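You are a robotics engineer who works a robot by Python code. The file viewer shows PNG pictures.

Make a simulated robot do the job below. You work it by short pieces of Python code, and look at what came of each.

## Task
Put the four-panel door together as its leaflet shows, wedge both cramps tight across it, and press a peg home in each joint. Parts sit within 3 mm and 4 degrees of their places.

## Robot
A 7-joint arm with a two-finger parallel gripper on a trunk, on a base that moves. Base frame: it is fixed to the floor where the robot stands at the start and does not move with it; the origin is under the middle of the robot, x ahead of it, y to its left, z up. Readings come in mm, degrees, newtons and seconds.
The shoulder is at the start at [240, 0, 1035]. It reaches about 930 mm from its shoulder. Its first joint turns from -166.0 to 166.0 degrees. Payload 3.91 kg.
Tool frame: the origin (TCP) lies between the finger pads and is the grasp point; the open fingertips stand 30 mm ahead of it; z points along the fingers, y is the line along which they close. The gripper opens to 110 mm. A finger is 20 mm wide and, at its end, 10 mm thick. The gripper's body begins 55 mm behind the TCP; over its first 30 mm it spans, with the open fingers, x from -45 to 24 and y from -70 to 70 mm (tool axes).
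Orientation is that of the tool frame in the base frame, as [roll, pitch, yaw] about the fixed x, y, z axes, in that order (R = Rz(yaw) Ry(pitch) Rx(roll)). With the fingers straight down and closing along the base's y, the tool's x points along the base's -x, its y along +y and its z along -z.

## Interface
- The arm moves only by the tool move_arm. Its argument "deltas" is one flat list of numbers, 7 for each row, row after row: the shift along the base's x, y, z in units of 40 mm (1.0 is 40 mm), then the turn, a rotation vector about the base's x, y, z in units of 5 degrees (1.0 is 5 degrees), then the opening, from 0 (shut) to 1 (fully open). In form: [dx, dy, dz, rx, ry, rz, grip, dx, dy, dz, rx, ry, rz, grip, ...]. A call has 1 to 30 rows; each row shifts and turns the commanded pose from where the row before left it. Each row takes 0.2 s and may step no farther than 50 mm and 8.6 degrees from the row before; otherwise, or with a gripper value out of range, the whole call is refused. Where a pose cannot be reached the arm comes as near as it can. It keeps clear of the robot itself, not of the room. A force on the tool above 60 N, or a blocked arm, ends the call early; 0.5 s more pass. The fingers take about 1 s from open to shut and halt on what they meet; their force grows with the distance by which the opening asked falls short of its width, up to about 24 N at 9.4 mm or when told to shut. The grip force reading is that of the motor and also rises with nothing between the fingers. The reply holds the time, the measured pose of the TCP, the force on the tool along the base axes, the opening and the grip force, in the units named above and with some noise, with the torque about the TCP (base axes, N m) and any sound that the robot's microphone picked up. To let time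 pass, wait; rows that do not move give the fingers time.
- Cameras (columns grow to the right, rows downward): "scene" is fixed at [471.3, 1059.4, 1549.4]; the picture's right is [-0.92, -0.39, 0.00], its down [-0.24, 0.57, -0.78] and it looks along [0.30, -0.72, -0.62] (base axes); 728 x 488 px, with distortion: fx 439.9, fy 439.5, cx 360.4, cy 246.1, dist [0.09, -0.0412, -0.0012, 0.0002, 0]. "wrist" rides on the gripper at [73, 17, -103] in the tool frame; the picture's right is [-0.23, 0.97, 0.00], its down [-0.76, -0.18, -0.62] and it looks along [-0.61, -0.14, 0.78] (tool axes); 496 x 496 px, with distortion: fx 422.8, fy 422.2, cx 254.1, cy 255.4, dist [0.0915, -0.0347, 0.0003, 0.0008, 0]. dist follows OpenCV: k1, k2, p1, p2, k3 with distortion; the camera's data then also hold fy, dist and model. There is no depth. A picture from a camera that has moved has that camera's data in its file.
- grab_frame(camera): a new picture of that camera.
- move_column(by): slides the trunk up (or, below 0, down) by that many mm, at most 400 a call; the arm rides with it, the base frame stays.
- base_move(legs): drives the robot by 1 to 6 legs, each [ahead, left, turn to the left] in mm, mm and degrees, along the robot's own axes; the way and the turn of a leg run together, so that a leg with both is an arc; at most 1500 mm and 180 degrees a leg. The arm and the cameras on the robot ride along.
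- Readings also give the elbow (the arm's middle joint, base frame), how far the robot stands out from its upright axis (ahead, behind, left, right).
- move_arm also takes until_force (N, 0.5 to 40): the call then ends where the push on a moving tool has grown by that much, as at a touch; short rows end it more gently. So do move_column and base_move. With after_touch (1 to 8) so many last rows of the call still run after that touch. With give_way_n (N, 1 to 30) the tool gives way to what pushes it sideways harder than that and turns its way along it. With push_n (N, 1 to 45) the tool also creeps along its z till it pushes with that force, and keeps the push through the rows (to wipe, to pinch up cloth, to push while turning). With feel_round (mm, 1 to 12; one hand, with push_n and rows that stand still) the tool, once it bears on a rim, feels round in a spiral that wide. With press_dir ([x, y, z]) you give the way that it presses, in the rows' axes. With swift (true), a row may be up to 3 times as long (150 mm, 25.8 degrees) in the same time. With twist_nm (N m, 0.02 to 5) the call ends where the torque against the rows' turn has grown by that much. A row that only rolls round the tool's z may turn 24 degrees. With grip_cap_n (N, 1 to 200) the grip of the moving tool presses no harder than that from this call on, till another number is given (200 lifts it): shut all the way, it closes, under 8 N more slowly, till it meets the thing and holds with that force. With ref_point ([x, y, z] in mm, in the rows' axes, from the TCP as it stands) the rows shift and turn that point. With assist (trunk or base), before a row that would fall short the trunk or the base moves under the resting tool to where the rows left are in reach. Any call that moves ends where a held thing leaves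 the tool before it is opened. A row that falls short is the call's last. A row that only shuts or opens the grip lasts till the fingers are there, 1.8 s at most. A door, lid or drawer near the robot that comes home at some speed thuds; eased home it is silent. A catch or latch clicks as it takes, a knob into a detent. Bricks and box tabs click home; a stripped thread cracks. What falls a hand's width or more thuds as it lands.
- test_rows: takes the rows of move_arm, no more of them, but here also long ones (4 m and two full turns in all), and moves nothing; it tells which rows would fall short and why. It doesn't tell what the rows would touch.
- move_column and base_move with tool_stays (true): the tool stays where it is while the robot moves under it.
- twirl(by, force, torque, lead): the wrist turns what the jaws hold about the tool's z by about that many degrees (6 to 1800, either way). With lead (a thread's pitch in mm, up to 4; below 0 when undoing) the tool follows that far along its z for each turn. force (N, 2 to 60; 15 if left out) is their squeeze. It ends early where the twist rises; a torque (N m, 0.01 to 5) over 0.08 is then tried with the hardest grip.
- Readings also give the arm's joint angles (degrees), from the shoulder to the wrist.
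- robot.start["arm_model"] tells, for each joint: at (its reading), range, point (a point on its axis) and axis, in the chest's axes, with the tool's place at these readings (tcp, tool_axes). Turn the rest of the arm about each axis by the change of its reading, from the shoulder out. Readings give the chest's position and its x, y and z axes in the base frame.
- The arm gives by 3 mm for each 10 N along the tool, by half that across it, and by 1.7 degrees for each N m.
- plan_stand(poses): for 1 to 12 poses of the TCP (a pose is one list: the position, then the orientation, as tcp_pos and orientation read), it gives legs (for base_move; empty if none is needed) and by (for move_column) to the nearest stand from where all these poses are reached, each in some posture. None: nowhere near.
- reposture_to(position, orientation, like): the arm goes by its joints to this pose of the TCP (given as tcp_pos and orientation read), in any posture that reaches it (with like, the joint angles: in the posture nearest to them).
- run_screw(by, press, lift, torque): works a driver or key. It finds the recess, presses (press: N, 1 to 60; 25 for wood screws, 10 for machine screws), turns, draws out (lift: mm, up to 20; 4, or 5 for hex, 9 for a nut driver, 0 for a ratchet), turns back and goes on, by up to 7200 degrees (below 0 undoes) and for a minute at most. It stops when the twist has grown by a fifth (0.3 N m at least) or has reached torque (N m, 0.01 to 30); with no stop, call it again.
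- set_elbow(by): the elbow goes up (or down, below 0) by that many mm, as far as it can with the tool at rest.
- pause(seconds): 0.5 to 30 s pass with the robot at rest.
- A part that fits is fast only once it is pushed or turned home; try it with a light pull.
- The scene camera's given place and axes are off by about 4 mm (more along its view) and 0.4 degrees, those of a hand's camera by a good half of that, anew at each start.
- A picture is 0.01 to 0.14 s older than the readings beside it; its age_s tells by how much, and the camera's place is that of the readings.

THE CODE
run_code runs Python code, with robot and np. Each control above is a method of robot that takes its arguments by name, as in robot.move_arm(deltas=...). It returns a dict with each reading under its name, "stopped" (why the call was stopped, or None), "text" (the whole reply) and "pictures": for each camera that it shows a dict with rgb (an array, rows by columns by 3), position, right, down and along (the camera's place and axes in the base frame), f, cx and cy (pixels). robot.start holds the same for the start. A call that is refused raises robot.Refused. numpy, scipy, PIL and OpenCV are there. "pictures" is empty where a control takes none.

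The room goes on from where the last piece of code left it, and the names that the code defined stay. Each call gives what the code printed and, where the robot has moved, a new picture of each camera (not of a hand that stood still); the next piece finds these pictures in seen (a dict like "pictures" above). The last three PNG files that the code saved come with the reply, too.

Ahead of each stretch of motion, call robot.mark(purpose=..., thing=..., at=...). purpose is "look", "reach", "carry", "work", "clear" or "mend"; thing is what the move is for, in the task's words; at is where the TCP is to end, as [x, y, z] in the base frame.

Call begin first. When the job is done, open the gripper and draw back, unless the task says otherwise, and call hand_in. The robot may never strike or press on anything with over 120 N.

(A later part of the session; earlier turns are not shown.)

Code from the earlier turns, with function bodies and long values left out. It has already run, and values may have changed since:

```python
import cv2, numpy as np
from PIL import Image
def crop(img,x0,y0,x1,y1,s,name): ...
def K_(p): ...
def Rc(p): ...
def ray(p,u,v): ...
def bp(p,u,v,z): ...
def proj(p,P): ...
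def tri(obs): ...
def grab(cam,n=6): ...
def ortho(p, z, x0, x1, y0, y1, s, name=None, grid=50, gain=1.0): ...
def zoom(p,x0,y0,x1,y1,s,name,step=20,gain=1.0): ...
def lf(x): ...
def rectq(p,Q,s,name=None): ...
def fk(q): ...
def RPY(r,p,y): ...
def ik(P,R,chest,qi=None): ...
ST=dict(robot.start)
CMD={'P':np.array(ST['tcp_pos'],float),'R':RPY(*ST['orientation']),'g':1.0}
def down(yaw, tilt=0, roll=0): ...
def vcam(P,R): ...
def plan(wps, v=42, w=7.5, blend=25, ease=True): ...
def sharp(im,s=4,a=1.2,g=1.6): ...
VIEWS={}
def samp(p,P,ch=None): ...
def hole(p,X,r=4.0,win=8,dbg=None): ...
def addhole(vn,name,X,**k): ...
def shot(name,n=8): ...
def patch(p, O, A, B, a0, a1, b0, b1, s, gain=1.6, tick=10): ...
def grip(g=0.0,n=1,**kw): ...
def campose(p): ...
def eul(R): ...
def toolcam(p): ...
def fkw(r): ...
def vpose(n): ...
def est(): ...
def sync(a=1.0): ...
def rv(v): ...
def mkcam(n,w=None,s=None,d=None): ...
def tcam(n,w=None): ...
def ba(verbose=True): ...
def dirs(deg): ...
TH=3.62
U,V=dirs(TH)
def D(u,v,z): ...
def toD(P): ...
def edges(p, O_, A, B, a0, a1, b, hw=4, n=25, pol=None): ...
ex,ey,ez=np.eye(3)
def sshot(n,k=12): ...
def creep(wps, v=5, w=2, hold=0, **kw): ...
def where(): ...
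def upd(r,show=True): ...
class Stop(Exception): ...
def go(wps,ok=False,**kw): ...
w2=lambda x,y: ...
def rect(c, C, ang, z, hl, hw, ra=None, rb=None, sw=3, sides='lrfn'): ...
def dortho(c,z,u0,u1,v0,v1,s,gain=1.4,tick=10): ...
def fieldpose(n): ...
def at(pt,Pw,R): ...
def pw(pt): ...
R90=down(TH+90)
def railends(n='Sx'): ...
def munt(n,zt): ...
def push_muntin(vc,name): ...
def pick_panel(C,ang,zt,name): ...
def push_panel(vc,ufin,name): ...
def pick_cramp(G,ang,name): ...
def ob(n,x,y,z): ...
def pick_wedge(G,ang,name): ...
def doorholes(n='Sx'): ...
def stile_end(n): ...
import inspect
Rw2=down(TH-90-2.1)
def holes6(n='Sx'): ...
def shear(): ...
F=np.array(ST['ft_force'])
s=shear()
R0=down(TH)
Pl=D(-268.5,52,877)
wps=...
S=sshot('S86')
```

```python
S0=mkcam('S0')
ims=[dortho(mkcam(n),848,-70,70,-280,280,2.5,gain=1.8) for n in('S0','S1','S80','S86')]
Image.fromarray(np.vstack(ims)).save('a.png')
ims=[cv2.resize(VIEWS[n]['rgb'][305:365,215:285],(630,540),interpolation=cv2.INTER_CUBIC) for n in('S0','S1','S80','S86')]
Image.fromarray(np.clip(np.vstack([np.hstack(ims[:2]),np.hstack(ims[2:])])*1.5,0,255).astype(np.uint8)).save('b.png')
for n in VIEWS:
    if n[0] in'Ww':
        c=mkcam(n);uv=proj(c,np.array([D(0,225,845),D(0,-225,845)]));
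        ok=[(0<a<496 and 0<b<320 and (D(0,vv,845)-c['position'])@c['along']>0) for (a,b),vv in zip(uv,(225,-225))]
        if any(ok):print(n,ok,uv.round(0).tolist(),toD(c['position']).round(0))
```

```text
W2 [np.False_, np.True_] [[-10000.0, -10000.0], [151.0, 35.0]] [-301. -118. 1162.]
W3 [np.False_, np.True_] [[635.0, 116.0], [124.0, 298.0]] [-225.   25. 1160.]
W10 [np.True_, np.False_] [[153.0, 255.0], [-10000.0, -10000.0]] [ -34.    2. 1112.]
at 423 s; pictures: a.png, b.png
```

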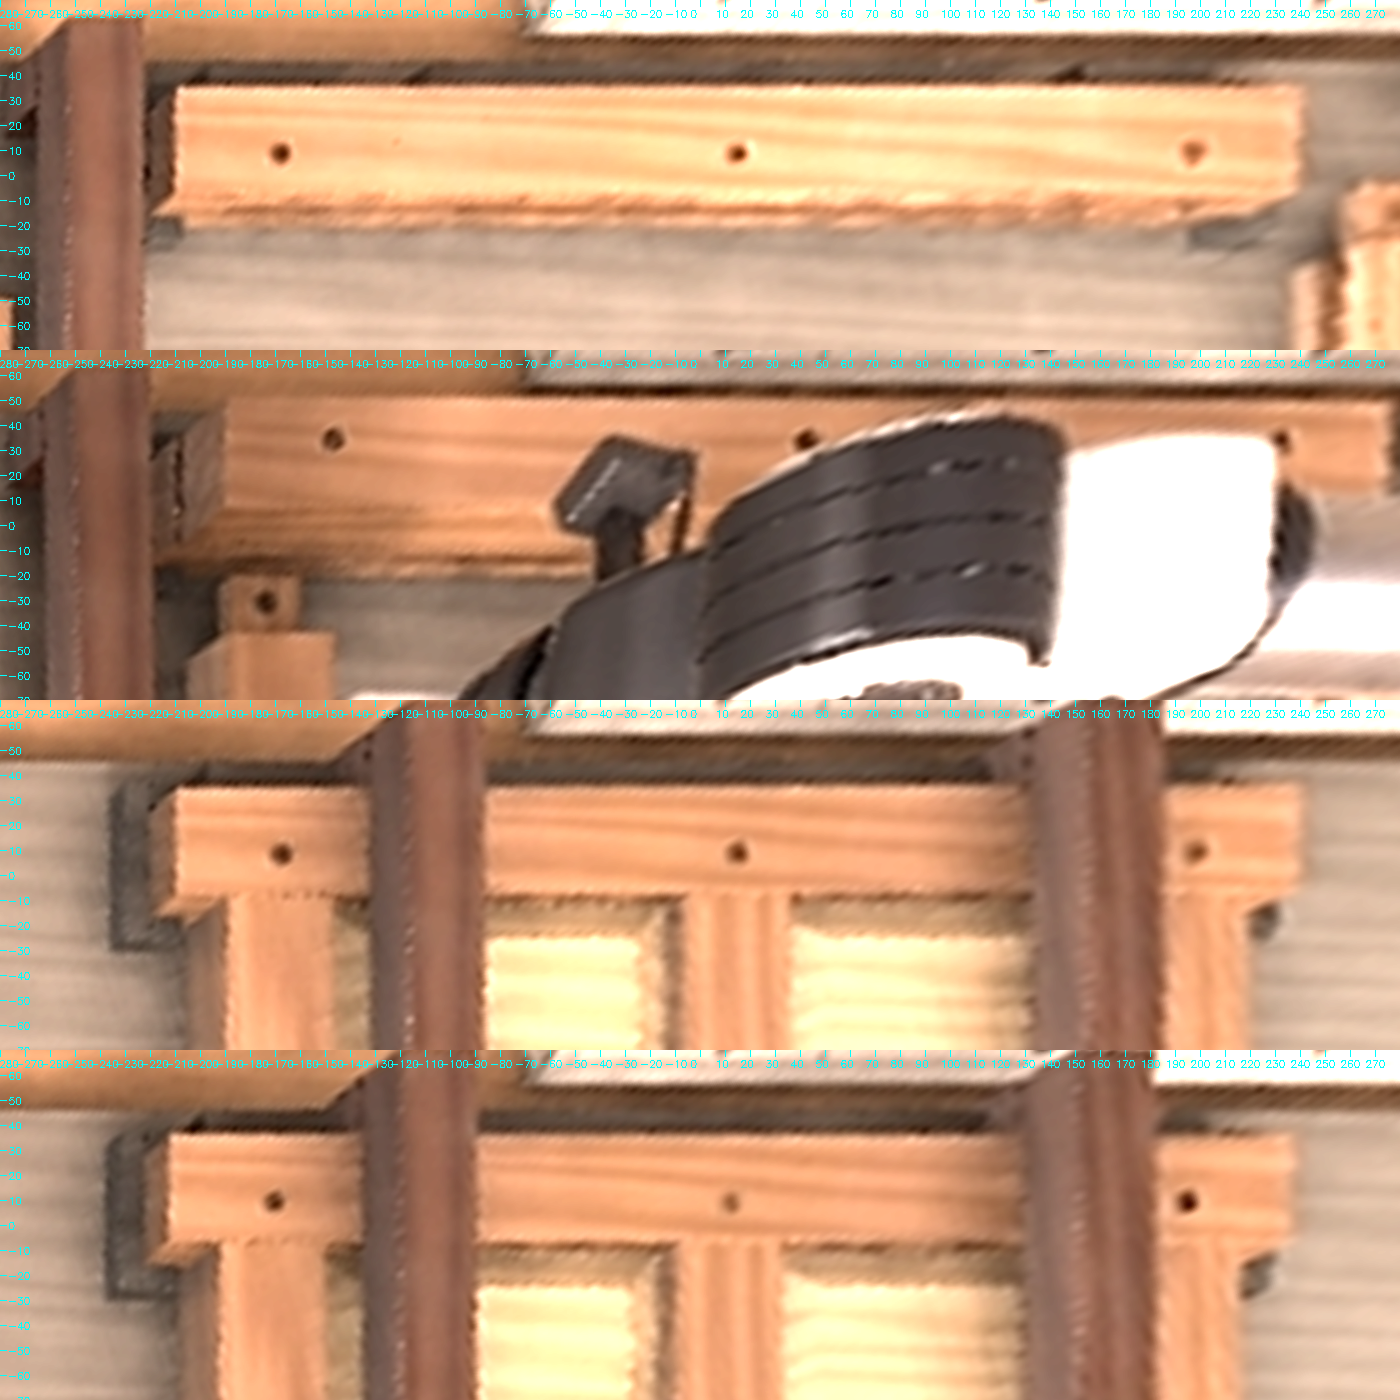

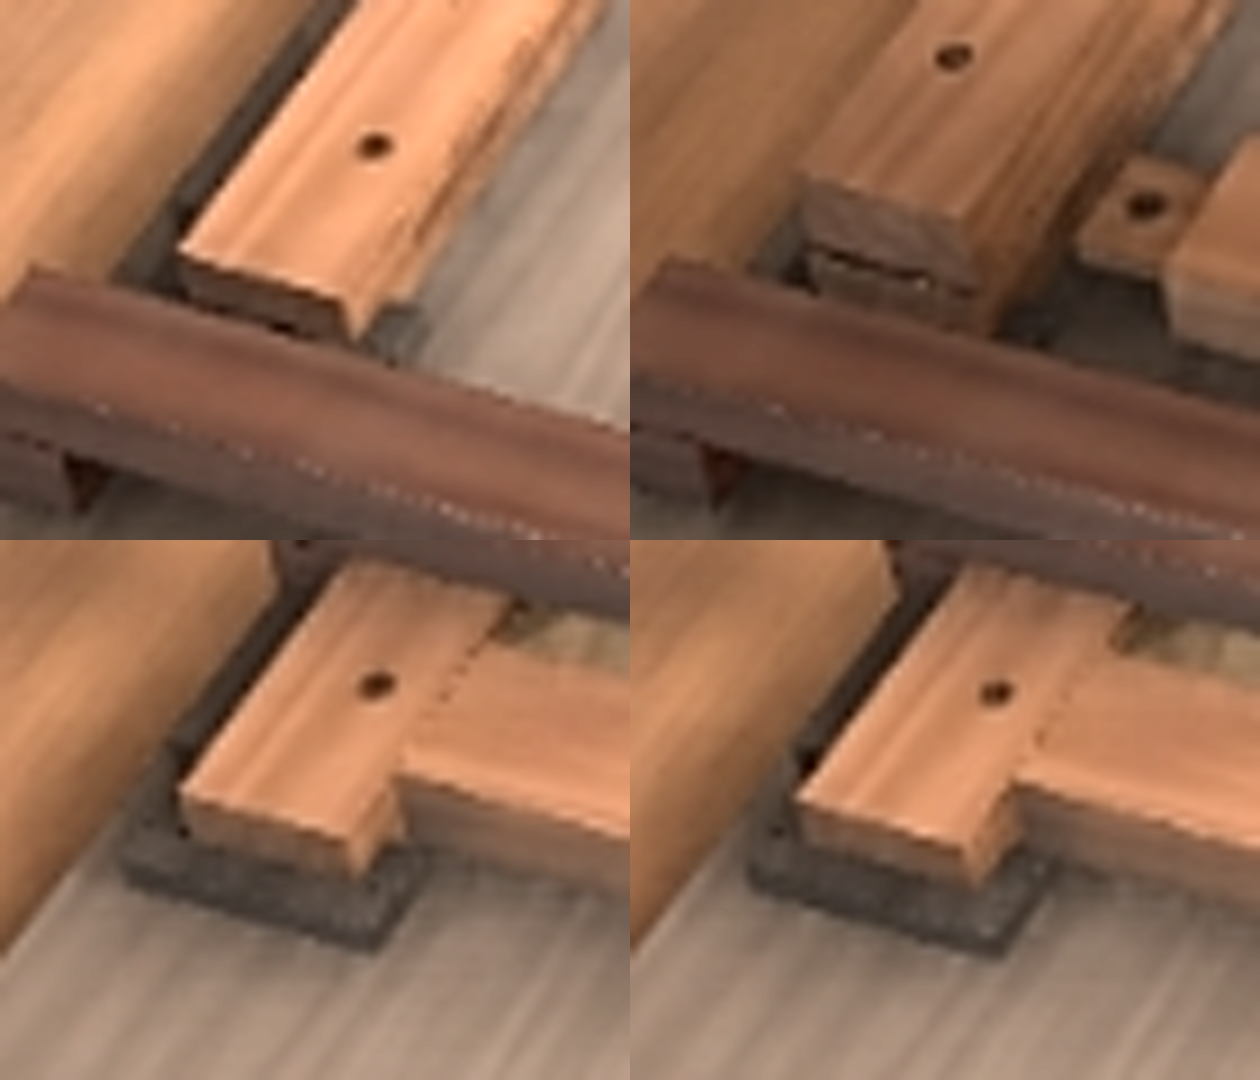

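```python
a=cv2.cvtColor(VIEWS['S80']['rgb'],cv2.COLOR_RGB2GRAY).astype(np.float32);b=cv2.cvtColor(VIEWS['S86']['rgb'],cv2.COLOR_RGB2GRAY).astype(np.float32)
def shift(a,b,x,y,h=10):
    A=a[y-h:y+h,x-h:x+h];B=b[y-h:y+h,x-h:x+h];M=np.eye(2,3,dtype=np.float32)
    try: cc,M=cv2.findTransformECC(A,B,M,cv2.MOTION_TRANSLATION,(3,100,1e-5),None,3);return M[:,2].round(2).tolist()
    except Exception as e: return None
for n,(x,y) in dict(board_corner_L=(193,388),board_corner_near=(393,452),board_right=(473,170),bench_corner=(98,372),bench_right=(313,148),leaflet=(272,110),leaflet2=(222,200),stand=(382,160),door=(258,321),wall=(350,60),leg=(365,470)).items(): print(n,shift(a,b,x,y))
d=np.clip(128+3*(b*a.mean()/b.mean()-a),0,255).astype(np.uint8);Image.fromarray(d[80:488,60:520]).resize((1150,1020),Image.BICUBIC).save('a.png')
```

```text
board_corner_L [-0.7799999713897705, 0.8299999833106995]
board_corner_near [-0.3499999940395355, 1.2100000381469727]
board_right [0.019999999552965164, 0.23999999463558197]
bench_corner [-0.09000000357627869, 0.029999999329447746]
bench_right [-0.0, 0.05000000074505806]
leaflet [-0.019999999552965164, -0.03999999910593033]
leaflet2 [0.0, -0.019999999552965164]
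stand [10.050000190734863, 1.9600000381469727]
door [-1.159999966621399, 0.75]
wall [0.09000000357627869, -1.0700000524520874]
leg [-0.15000000596046448, 0.05999999865889549]
at 423 s; pictures: a.png
```

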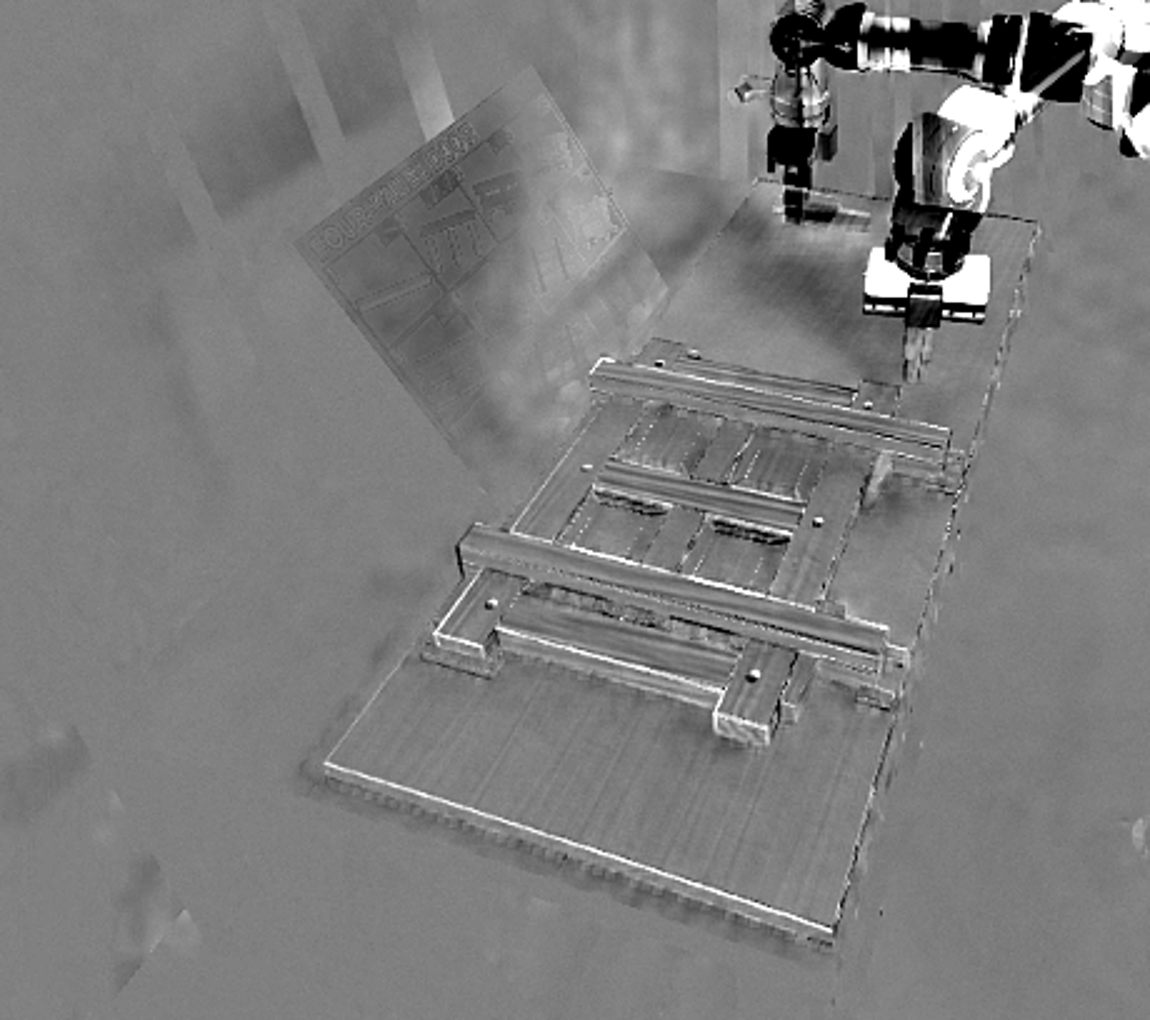

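```python
Pl=D(-268.5,60,877.5)
wps=[(D(-269,-70,927),down(TH-30),0),(D(-268.5,48,907),R0,0),(Pl,R0,0)]
robot.mark(purpose='reach',thing='first wedge',at=Pl.round(1).tolist())
go(wps,v=40);where()
w=shot('w87');c=mkcam('w87')
Image.fromarray(dortho(c,860,-320,-190,0,170,6)).save('b.png')
```

```text
t 426.7 P [641.0, 435.5, 875.4] O [179.9, 0.2, 3.4] F [0.1, 0.3, -0.6] T [0.0, -0.01, -0.01] w 0.2 18.9 q [18.0, 102.0, -89.0, 125.0, -79.0, 84.0, 103.0] stop: None
door [-269.6   56.9  876. ] [179.91   0.26   3.4 ] cmd [-268.5   60.   877.5]
at 427 s; pictures: scene, wrist, b.png
```

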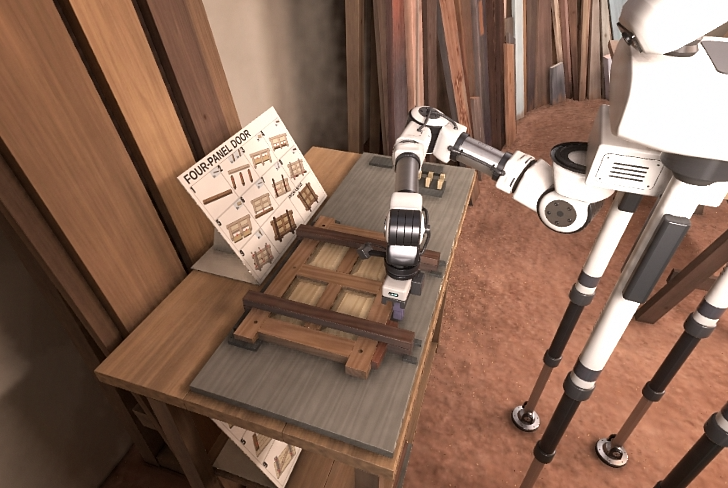

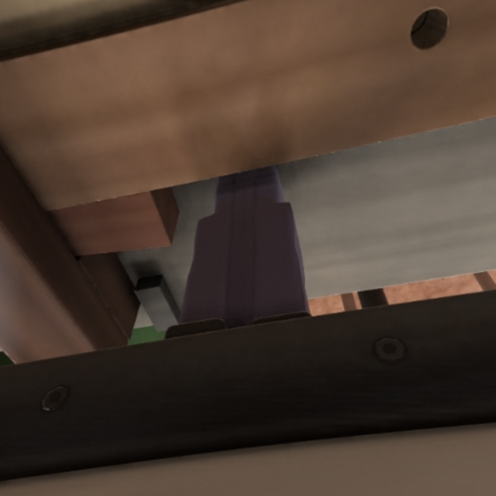

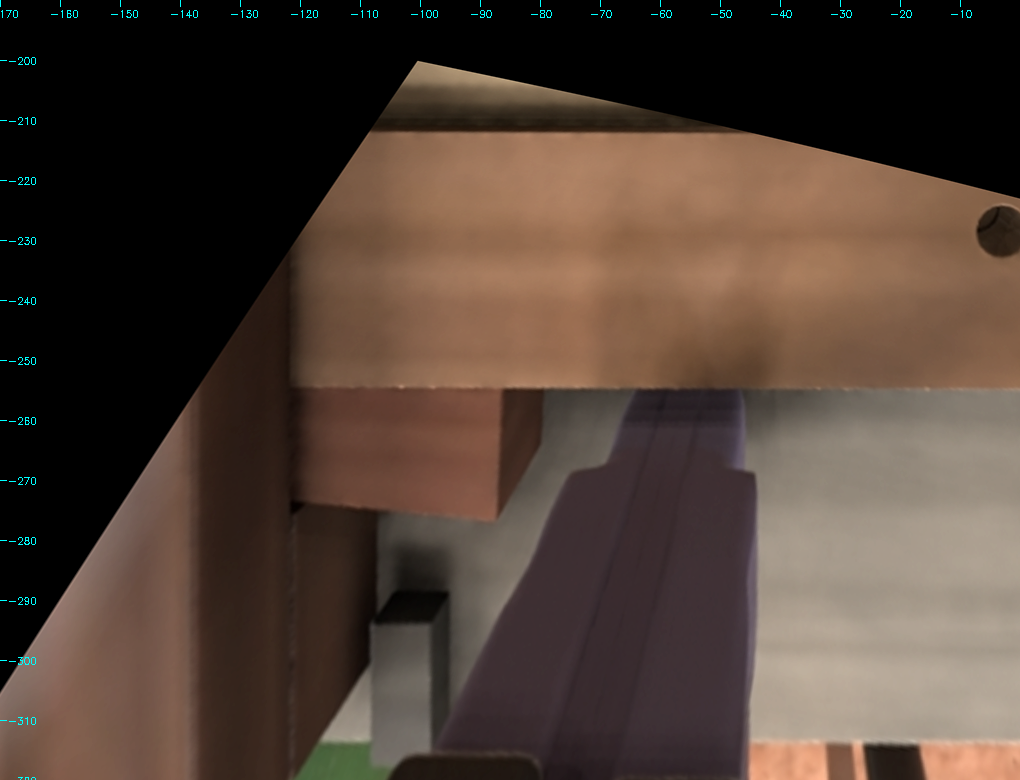

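```python
robot.mark(purpose='work',thing='first wedge',at=D(-268,83,877).round(1).tolist())
r=creep([(D(-267,76,878.5),R0,0),(D(-267,86,878.5),R0,0)],v=4,hold=2)
def rep(k):
    F=np.array(ST['ft_force']);s=shear();print(k,'Fv',round(F@V,1),'Fu',round(F@U,1),'Fz',F[2],toD(est()[0]).round(1),toD(CMD['P']).round(1),s);return F,s
F,s=rep(0)
for k in range(3):
    if -F@V>25 or r['stopped']: break
    r=creep([(CMD['P']+V*float(np.clip((28+F@V)/3.5,1.5,4)),R0,0)],v=1.5,hold=2);F,s=rep(k+1)
w=shot('w88');c=mkcam('w88')
Image.fromarray(dortho(c,860,-320,-190,0,170,6)).save('b.png')
```

```text
t 428.8 P [642.1, 458.9, 877.1] O [179.1, 0.4, 3.3] F [-1.7, -11.3, -0.5] T [-0.24, 0.08, -0.05] w 0.2 19.3 q [14.0, 102.0, -89.0, 121.0, -79.0, 85.0, 104.0] stop: None
    ['mean force: [-2.27, -11.39, -0.55]']
0 Fv -11.2 Fu -2.4 Fz -0.5 [-266.9   79.7  876.9] [-267.    86.   878.5] (0.33, 2.72, [227.0, 225.3, 226.9])
t 430.0 P [642.4, 460.8, 877.5] O [178.6, 0.4, 3.2] F [-1.4, -18.2, -1.3] T [-0.41, 0.04, -0.01] w 0.2 19.2 q [13.0, 102.0, -90.0, 121.0, -78.0, 85.0, 104.0] stop: None
    ['mean force: [-0.75, -17.72, -0.13]']
1 Fv -18.1 Fu -2.5 Fz -1.3 [-266.8   82.1  877.9] [-267.    90.   878.5] (-2.48, 2.91, [226.9, 226.2, 226.8])
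t 430.9 P [641.5, 460.4, 877.8] O [178.4, 0.4, 3.1] F [1.7, -23.0, -1.5] T [-0.47, 0.07, -0.05] w 0.2 18.6 q [12.0, 102.0, -90.0, 120.0, -78.0, 86.0, 104.0] stop: None
    ['mean force: [0.76, -22.34, 0.5]']
2 Fv -23.1 Fu 0.2 Fz -1.5 [-267.3   81.9  877.6] [-267.    92.8  878.5] (1.01, 2.85, [226.8, 222.5, 225.5])
t 431.6 P [642.5, 464.2, 879.7] O [178.3, 0.4, 3.1] F [1.6, -22.9, -0.7] T [-0.55, 0.01, -0.07] w 0.2 18.7 q [12.0, 102.0, -90.0, 120.0, -78.0, 86.0, 104.0] stop: None
    ['mean force: [1.51, -24.28, 0.32]']
3 Fv -23.0 Fu 0.2 Fz -0.7 [-266.7   84.9  879. ] [-267.    94.3  878.5] (0.39, 2.95, [226.7, 221.1, 224.2])
at 432 s; pictures: scene, wrist, b.png
```

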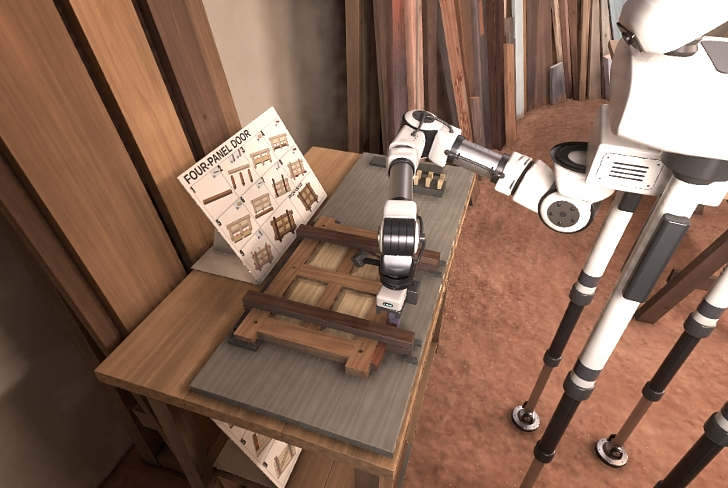

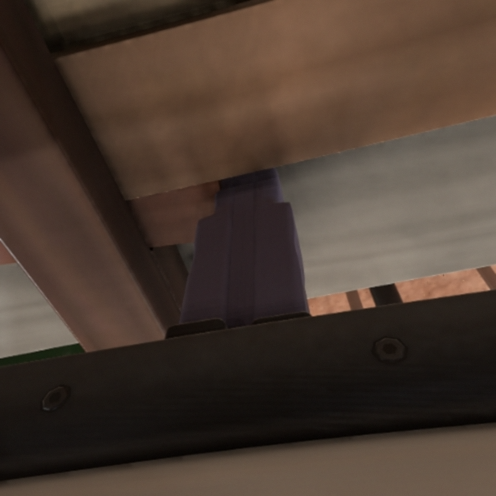

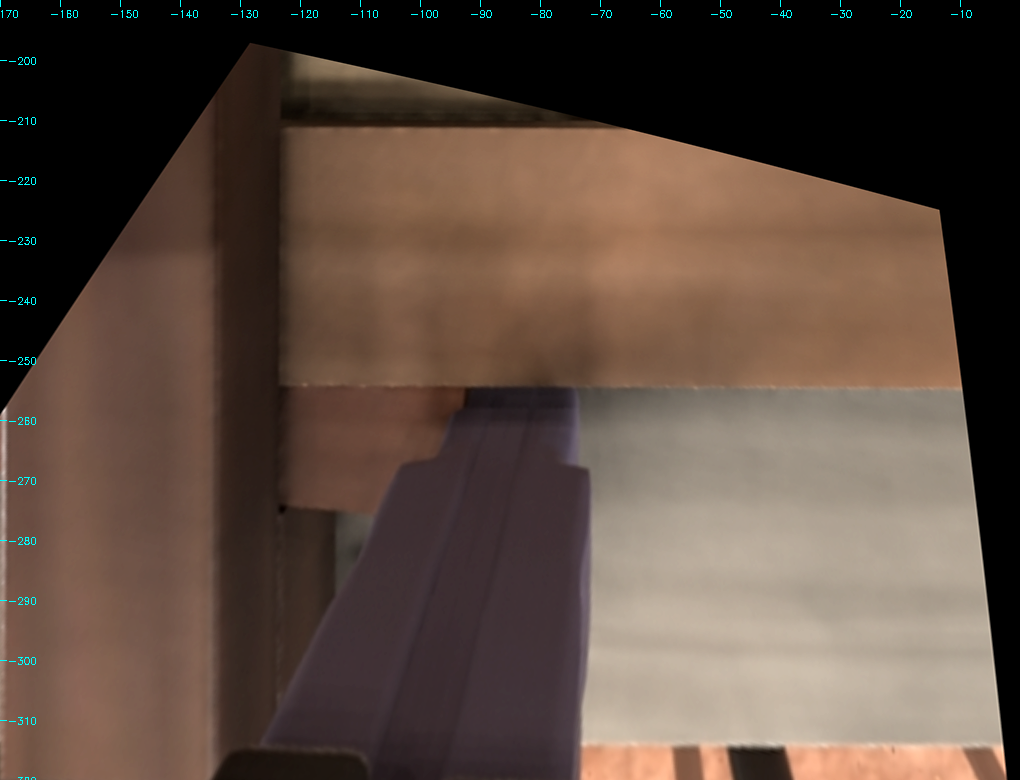

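```python
def lefth():
    S=sshot('Sx');a=[toD(hole(S,D(u,182.5,863.3),win=3)[0])[:2] for u in(0,-227)];return np.round(a,1).tolist(),round(a[1][1]-a[0][1],2)
L=lefth();print(L)
if L[1]<1.8:
    r=creep([(CMD['P']+V*3,R0,0)],v=1.5,hold=2);F=np.array(ST['ft_force']);print(F@V,toD(est()[0]).round(1),lefth())
w=shot('w89');c=mkcam('w89')
Image.fromarray(dortho(c,860,-320,-190,0,170,6)).save('b.png')
```

```text
([[0.3, 182.0], [-226.4, 183.1]], np.float64(1.15))
t 432.5 P [642.8, 463.3, 878.3] O [178.0, 0.4, 3.1] F [0.3, -30.8, 1.1] T [-0.63, 0.01, -0.07] w 0.2 18.0 q [12.0, 103.0, -90.0, 120.0, -78.0, 86.0, 104.0] stop: None
    ['mean force: [1.4, -30.06, 2.72]']
-30.757487955483796 [-266.5   84.2  878.1] ([[0.3, 182.0], [-226.4, 183.2]], np.float64(1.14))
at 433 s; pictures: scene, wrist, b.png
```

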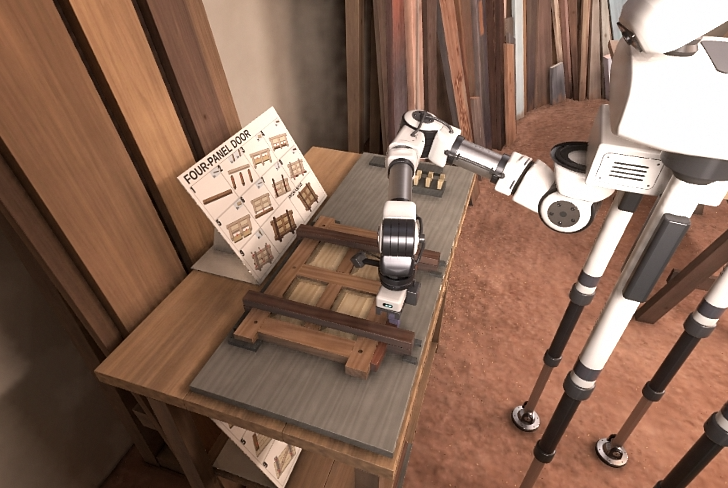

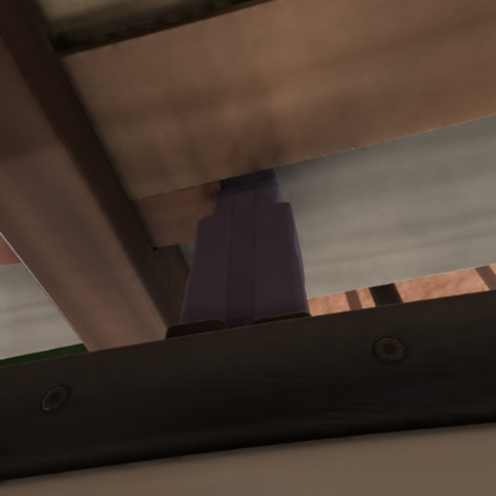

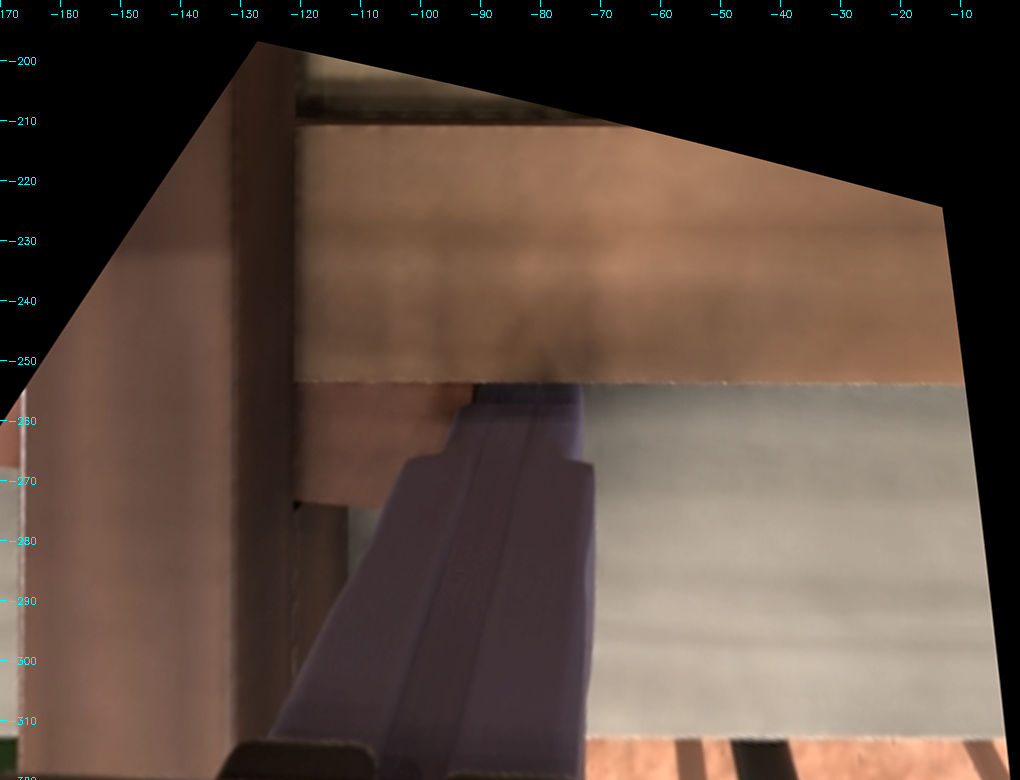

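```python
Ph=np.array([763,-114,934.])
wps=[(D(-267,66,882),R0,0),(D(-267,60,935),down(TH+8),0.1),(np.array([752,-85,950.]),R90,.22),(Ph,R90,.22)]
go(wps,v=45,test=True)
robot.mark(purpose='clear',thing='first wedge',at=D(-267,60,935).round(1).tolist())
go(wps[:2],v=25)
robot.mark(purpose='reach',thing='peg 1',at=[763,-114,898])
go(wps[2:],v=45);where()
w=shot('w90');c=mkcam('w90');S=sshot('S90');doorholes()
Image.fromarray(w['rgb']).resize((992,992),Image.BICUBIC).save('a.png')
ortho(c,889,665,795,-145,-45,7,'b.png',grid=10,gain=1.2)
Image.fromarray(dortho(S,860,-330,60,-300,300,2.2)).save('c.png')
```

```text
17 every row is in reach
t 434.1 P [643.6, 435.0, 934.6] O [179.9, -0.2, 11.6] F [0.7, 0.2, 1.3] T [-0.01, 0.05, 0.02] w 10.9 0.1 q [18.0, 105.0, -81.0, 123.0, -72.0, 89.0, 93.0] stop: None
t 437.7 P [766.4, -113.9, 932.4] O [180.0, 0.2, 93.4] F [0.1, 0.3, -0.8] T [0.0, 0.02, -0.04] w 24.1 0.2 q [87.0, 97.0, -80.0, 105.0, -81.0, 98.0, -74.0] stop: None
door [-178.  -499.3  932.9] [-179.99    0.21   93.41] cmd [-181.8 -499.4  934. ]
far [[0.3, 182.0], [-0.0, 3.4], [-0.2, -175.6]] near [[-226.4, 183.1], [-227.4, 4.9], [-227.2, -174.2]]
at 438 s; pictures: scene, wrist, a.png, b.png, c.png
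```

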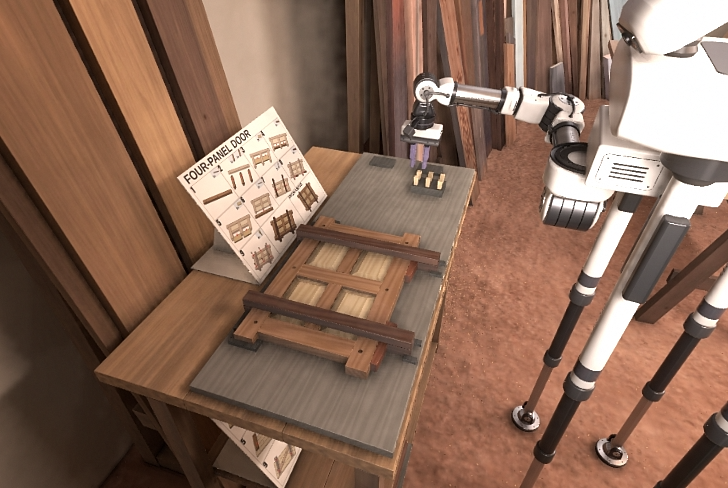

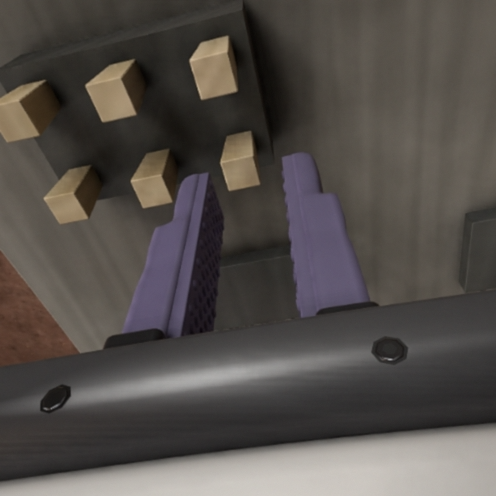

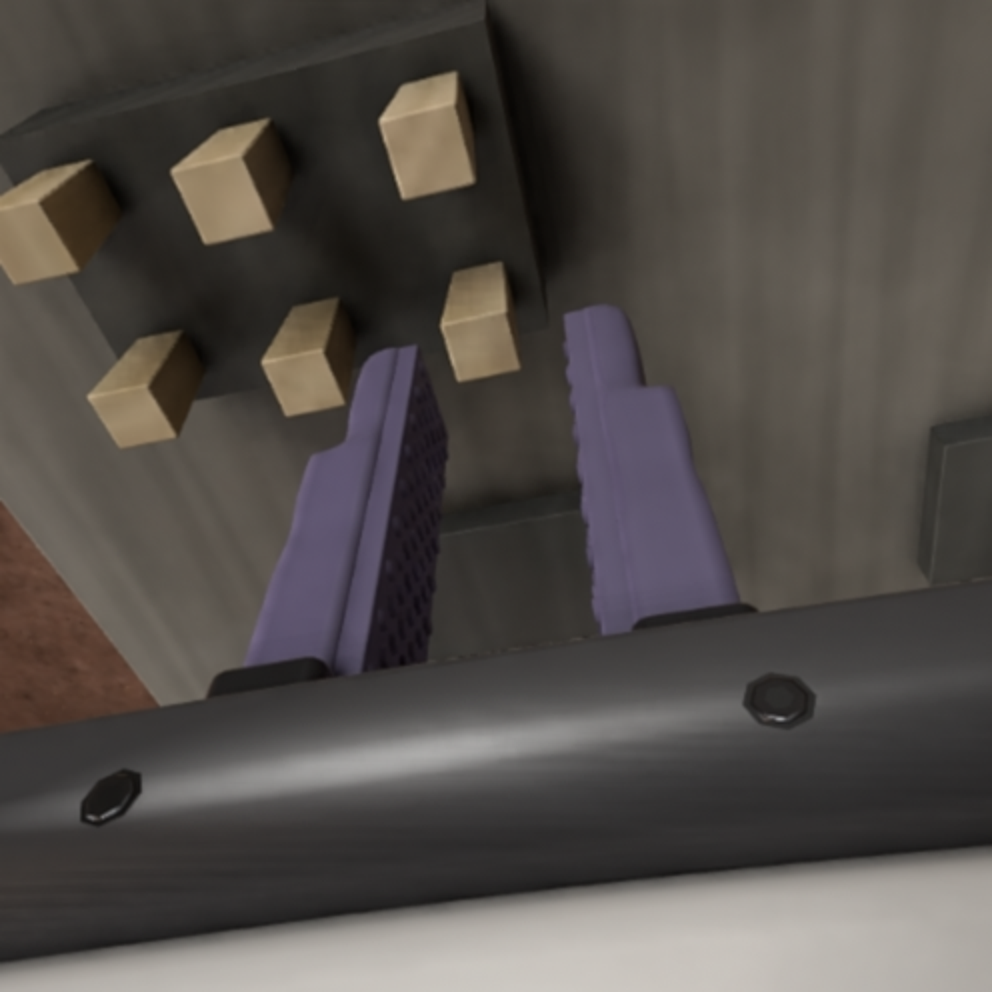

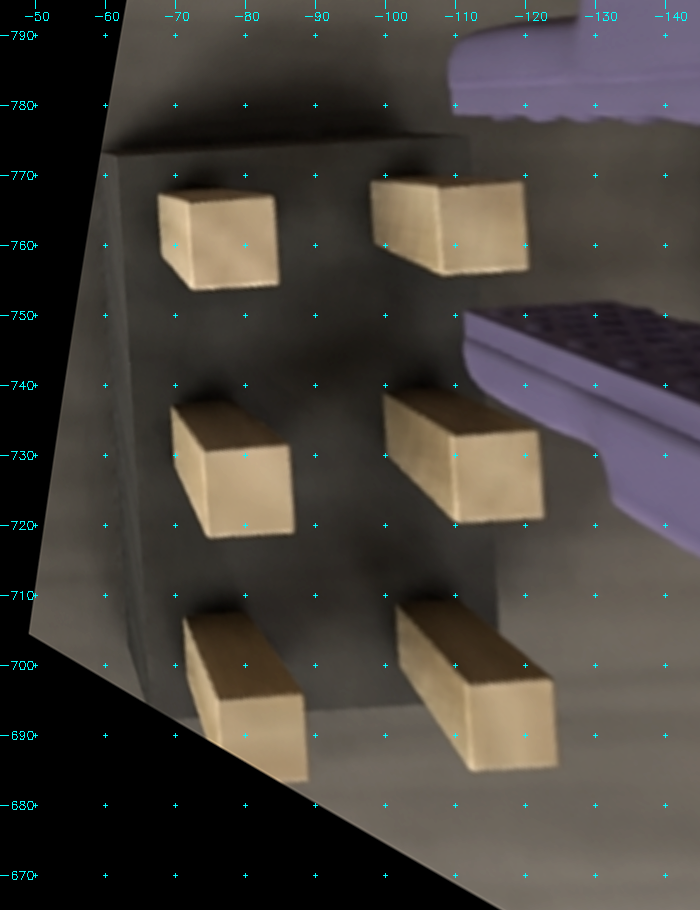

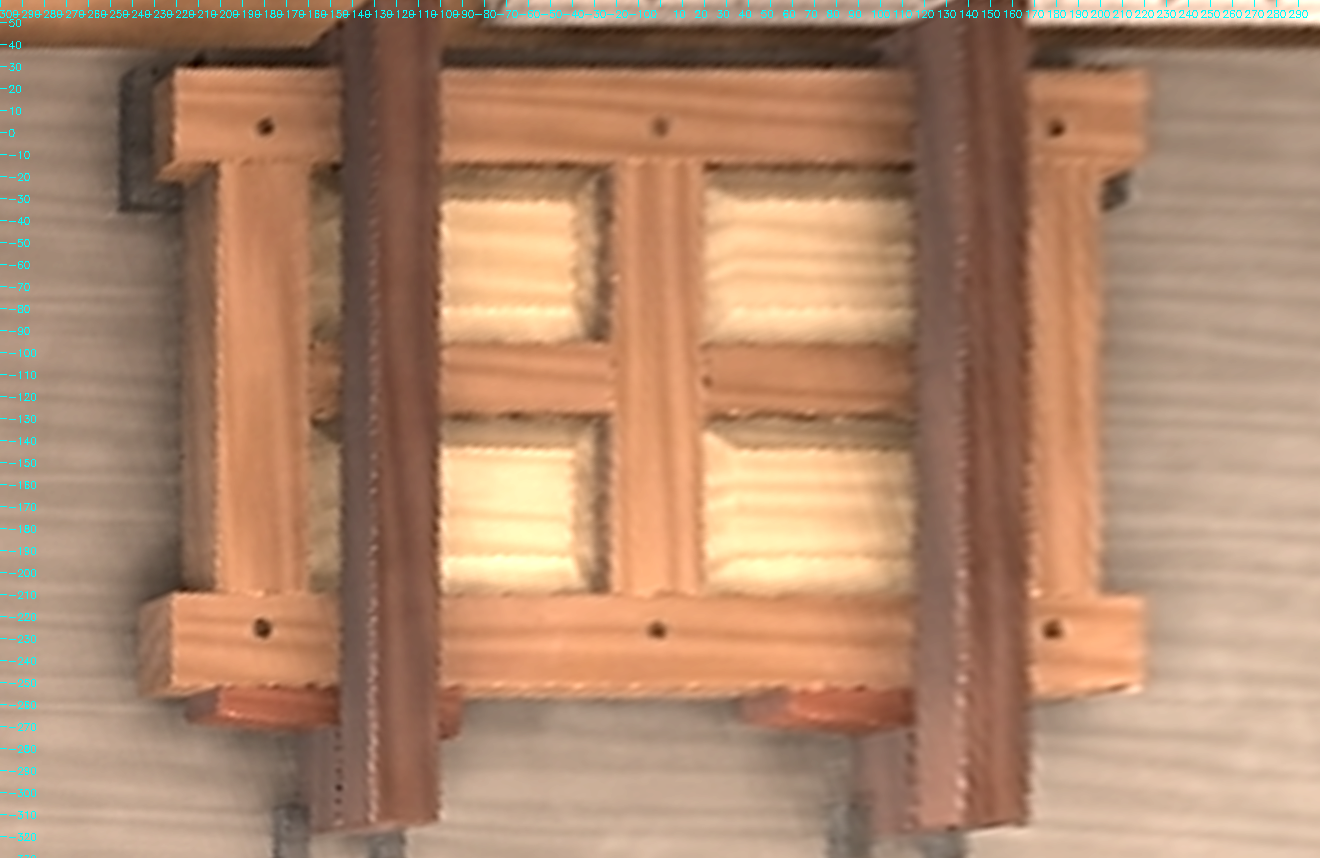

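```python
PEG={'FR':(762.6,-113.8),'MR':(727.0,-116.0),'NR':(691.4,-118.2),'FL':(760.4,-78.3),'ML':(724.9,-80.7),'NL':(689.4,-82.7)}
t=tcam('w90');zt=c['P'][2]-889
q=np.array([bp(t,a/2-.25,b/2-.25,zt) for a,b in[(442,324),(508,312),(520,370),(458,381)]]);print(q.round(1),q.mean(0))
m=q.mean(0);dP=R90@np.array([m[0],m[1],0])
Pg=CMD['P']+dP;Pg[2]=900
creep([(np.r_[Pg[:2],922],R90,.22),(Pg,R90,.22)],v=9);where()
w=shot('w91');t=tcam('w91');c=mkcam('w91');print(c['P'])
Image.fromarray(w['rgb']).resize((992,992),Image.BICUBIC).save('a.png')
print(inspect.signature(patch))
Image.fromarray(patch(t,np.array([0,0,c['P'][2]-889]),ey,ex,-25,25,-25,25,14,gain=1.3,tick=5)).save('b.png')
```

```text
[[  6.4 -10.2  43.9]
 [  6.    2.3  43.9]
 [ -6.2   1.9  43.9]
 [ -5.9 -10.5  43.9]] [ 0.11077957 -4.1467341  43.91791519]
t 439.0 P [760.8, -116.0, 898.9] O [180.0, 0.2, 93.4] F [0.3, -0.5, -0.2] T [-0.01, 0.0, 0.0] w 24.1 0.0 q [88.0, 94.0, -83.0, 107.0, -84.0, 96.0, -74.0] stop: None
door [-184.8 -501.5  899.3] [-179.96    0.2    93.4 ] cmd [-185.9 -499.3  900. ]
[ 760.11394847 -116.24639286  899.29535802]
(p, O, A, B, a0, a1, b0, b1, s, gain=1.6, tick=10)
at 439 s; pictures: scene, wrist, a.png, b.png
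```

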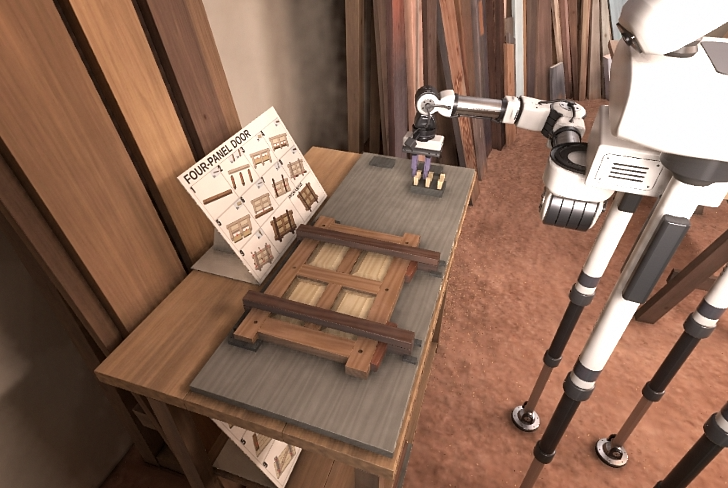

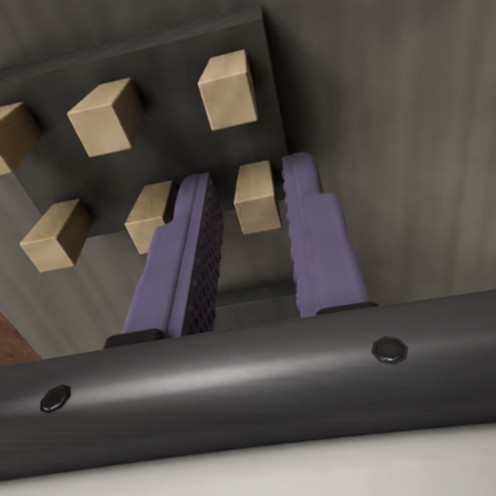

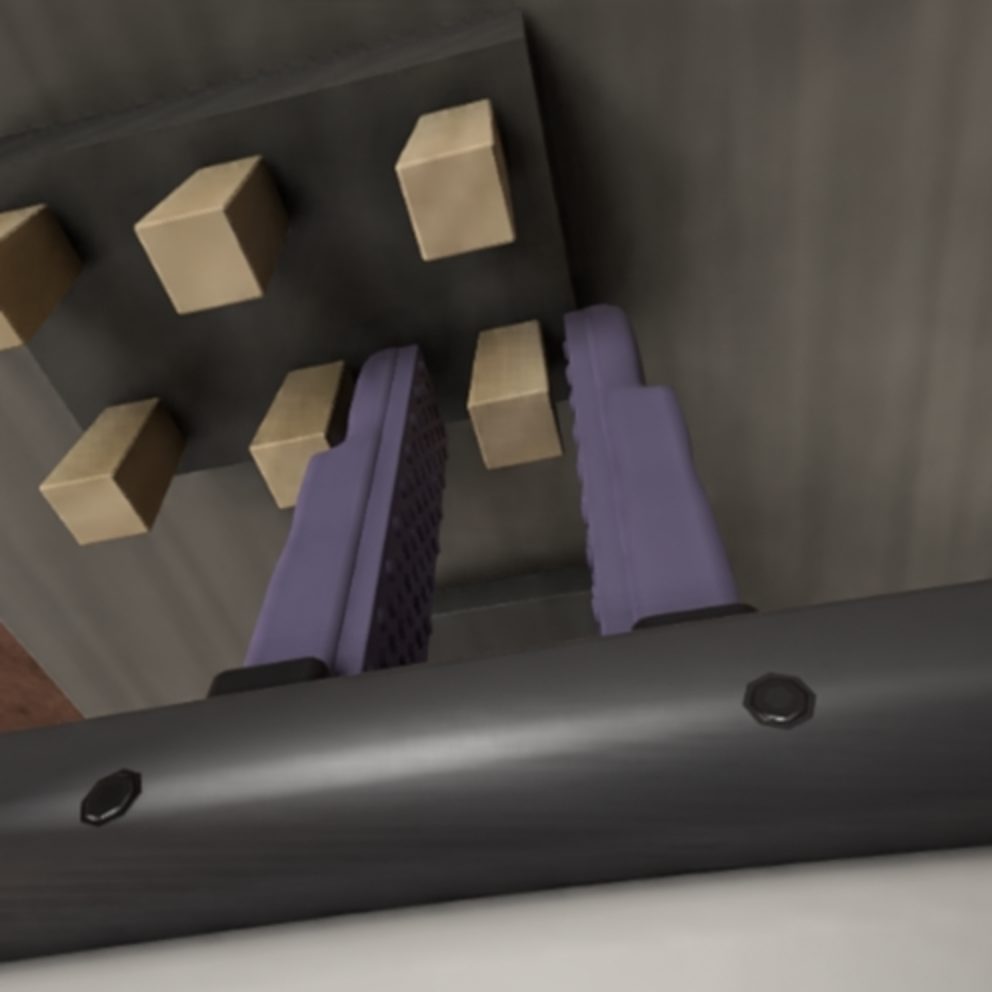

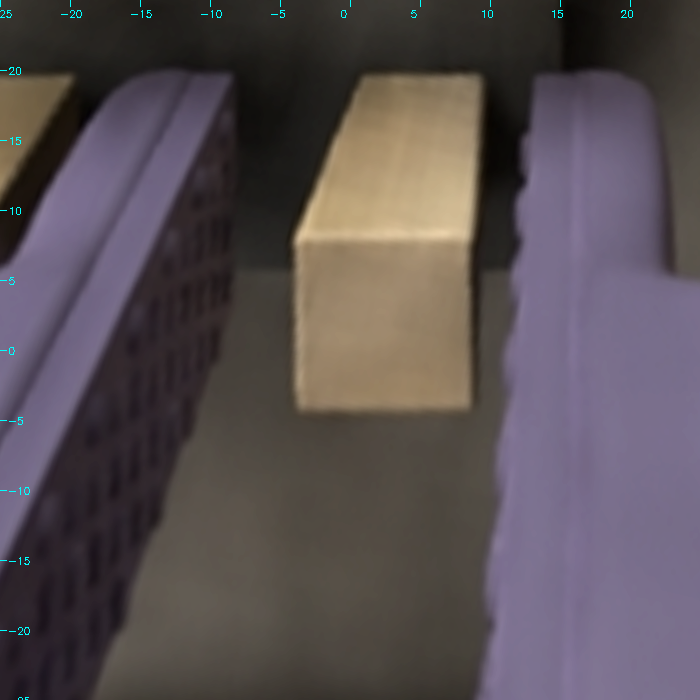

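```python
Pg=CMD['P']+R90@np.array([1.9,2.3,0])
creep([(Pg,R90,.17)],v=3);grip(0);print(ST['grip_width'],ST['ft_force']);where()
w=shot('w92');t=tcam('w92');c=mkcam('w92')
im1=patch(t,np.array([0,0,c['P'][2]-889]),ey,ex,-25,25,-25,35,12,gain=1.3,tick=5)
if 9<ST['grip_width']<14:
    robot.mark(purpose='carry',thing='peg 1',at=D(0,-175.6,900).round(1).tolist())
    creep([(Pg+[0,0,30],R90,0),(Pg+[0,0,58],R90,0)],v=10)
    print(ST['grip_width'])
w=shot('w93');t=tcam('w93')
Image.fromarray(w['rgb'][60:300,130:370]).resize((960,960),Image.BICUBIC).save('a.png')
im2=patch(t,np.array([0,0,10.]),ey,ex,-25,25,-25,35,12,gain=1.3,tick=5)
Image.fromarray(np.hstack([im1,im2])).save('b.png')
S=sshot('S93');Image.fromarray(S['rgb'][130:210,385:465]).resize((880,880),Image.BICUBIC).save('c.png')
```

```text
t 440.0 P [762.5, -113.5, 900.1] O [180.0, 0.2, 93.4] F [0.1, -0.5, -0.1] T [-0.07, -0.01, -0.03] w 18.9 0.0 q [88.0, 94.0, -83.0, 107.0, -84.0, 96.0, -74.0] stop: None
t 440.8 P [762.5, -113.5, 900.0] O [180.0, 0.2, 93.4] F [0.2, -0.5, -0.3] T [-0.01, 0.02, -0.01] w 11.7 24.1 q [88.0, 94.0, -83.0, 107.0, -84.0, 96.0, -74.0] stop: None
    ['mean force: [-0.15, -0.07, 0.23]']
11.7 [0.2, -0.5, -0.3]
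door [-182.5 -499.5  899.5] [-1.7995e+02  1.4000e-01  9.3370e+01] cmd [-183.6 -497.4  900. ]
t 442.4 P [760.8, -111.7, 957.7] O [180.0, 0.2, 93.4] F [-0.4, -0.8, -0.5] T [-0.01, 0.01, -0.02] w 11.7 24.2 q [87.0, 98.0, -78.0, 105.0, -79.0, 100.0, -74.0] stop: None
11.7
at 442 s; pictures: scene, wrist, a.png, b.png, c.png
```

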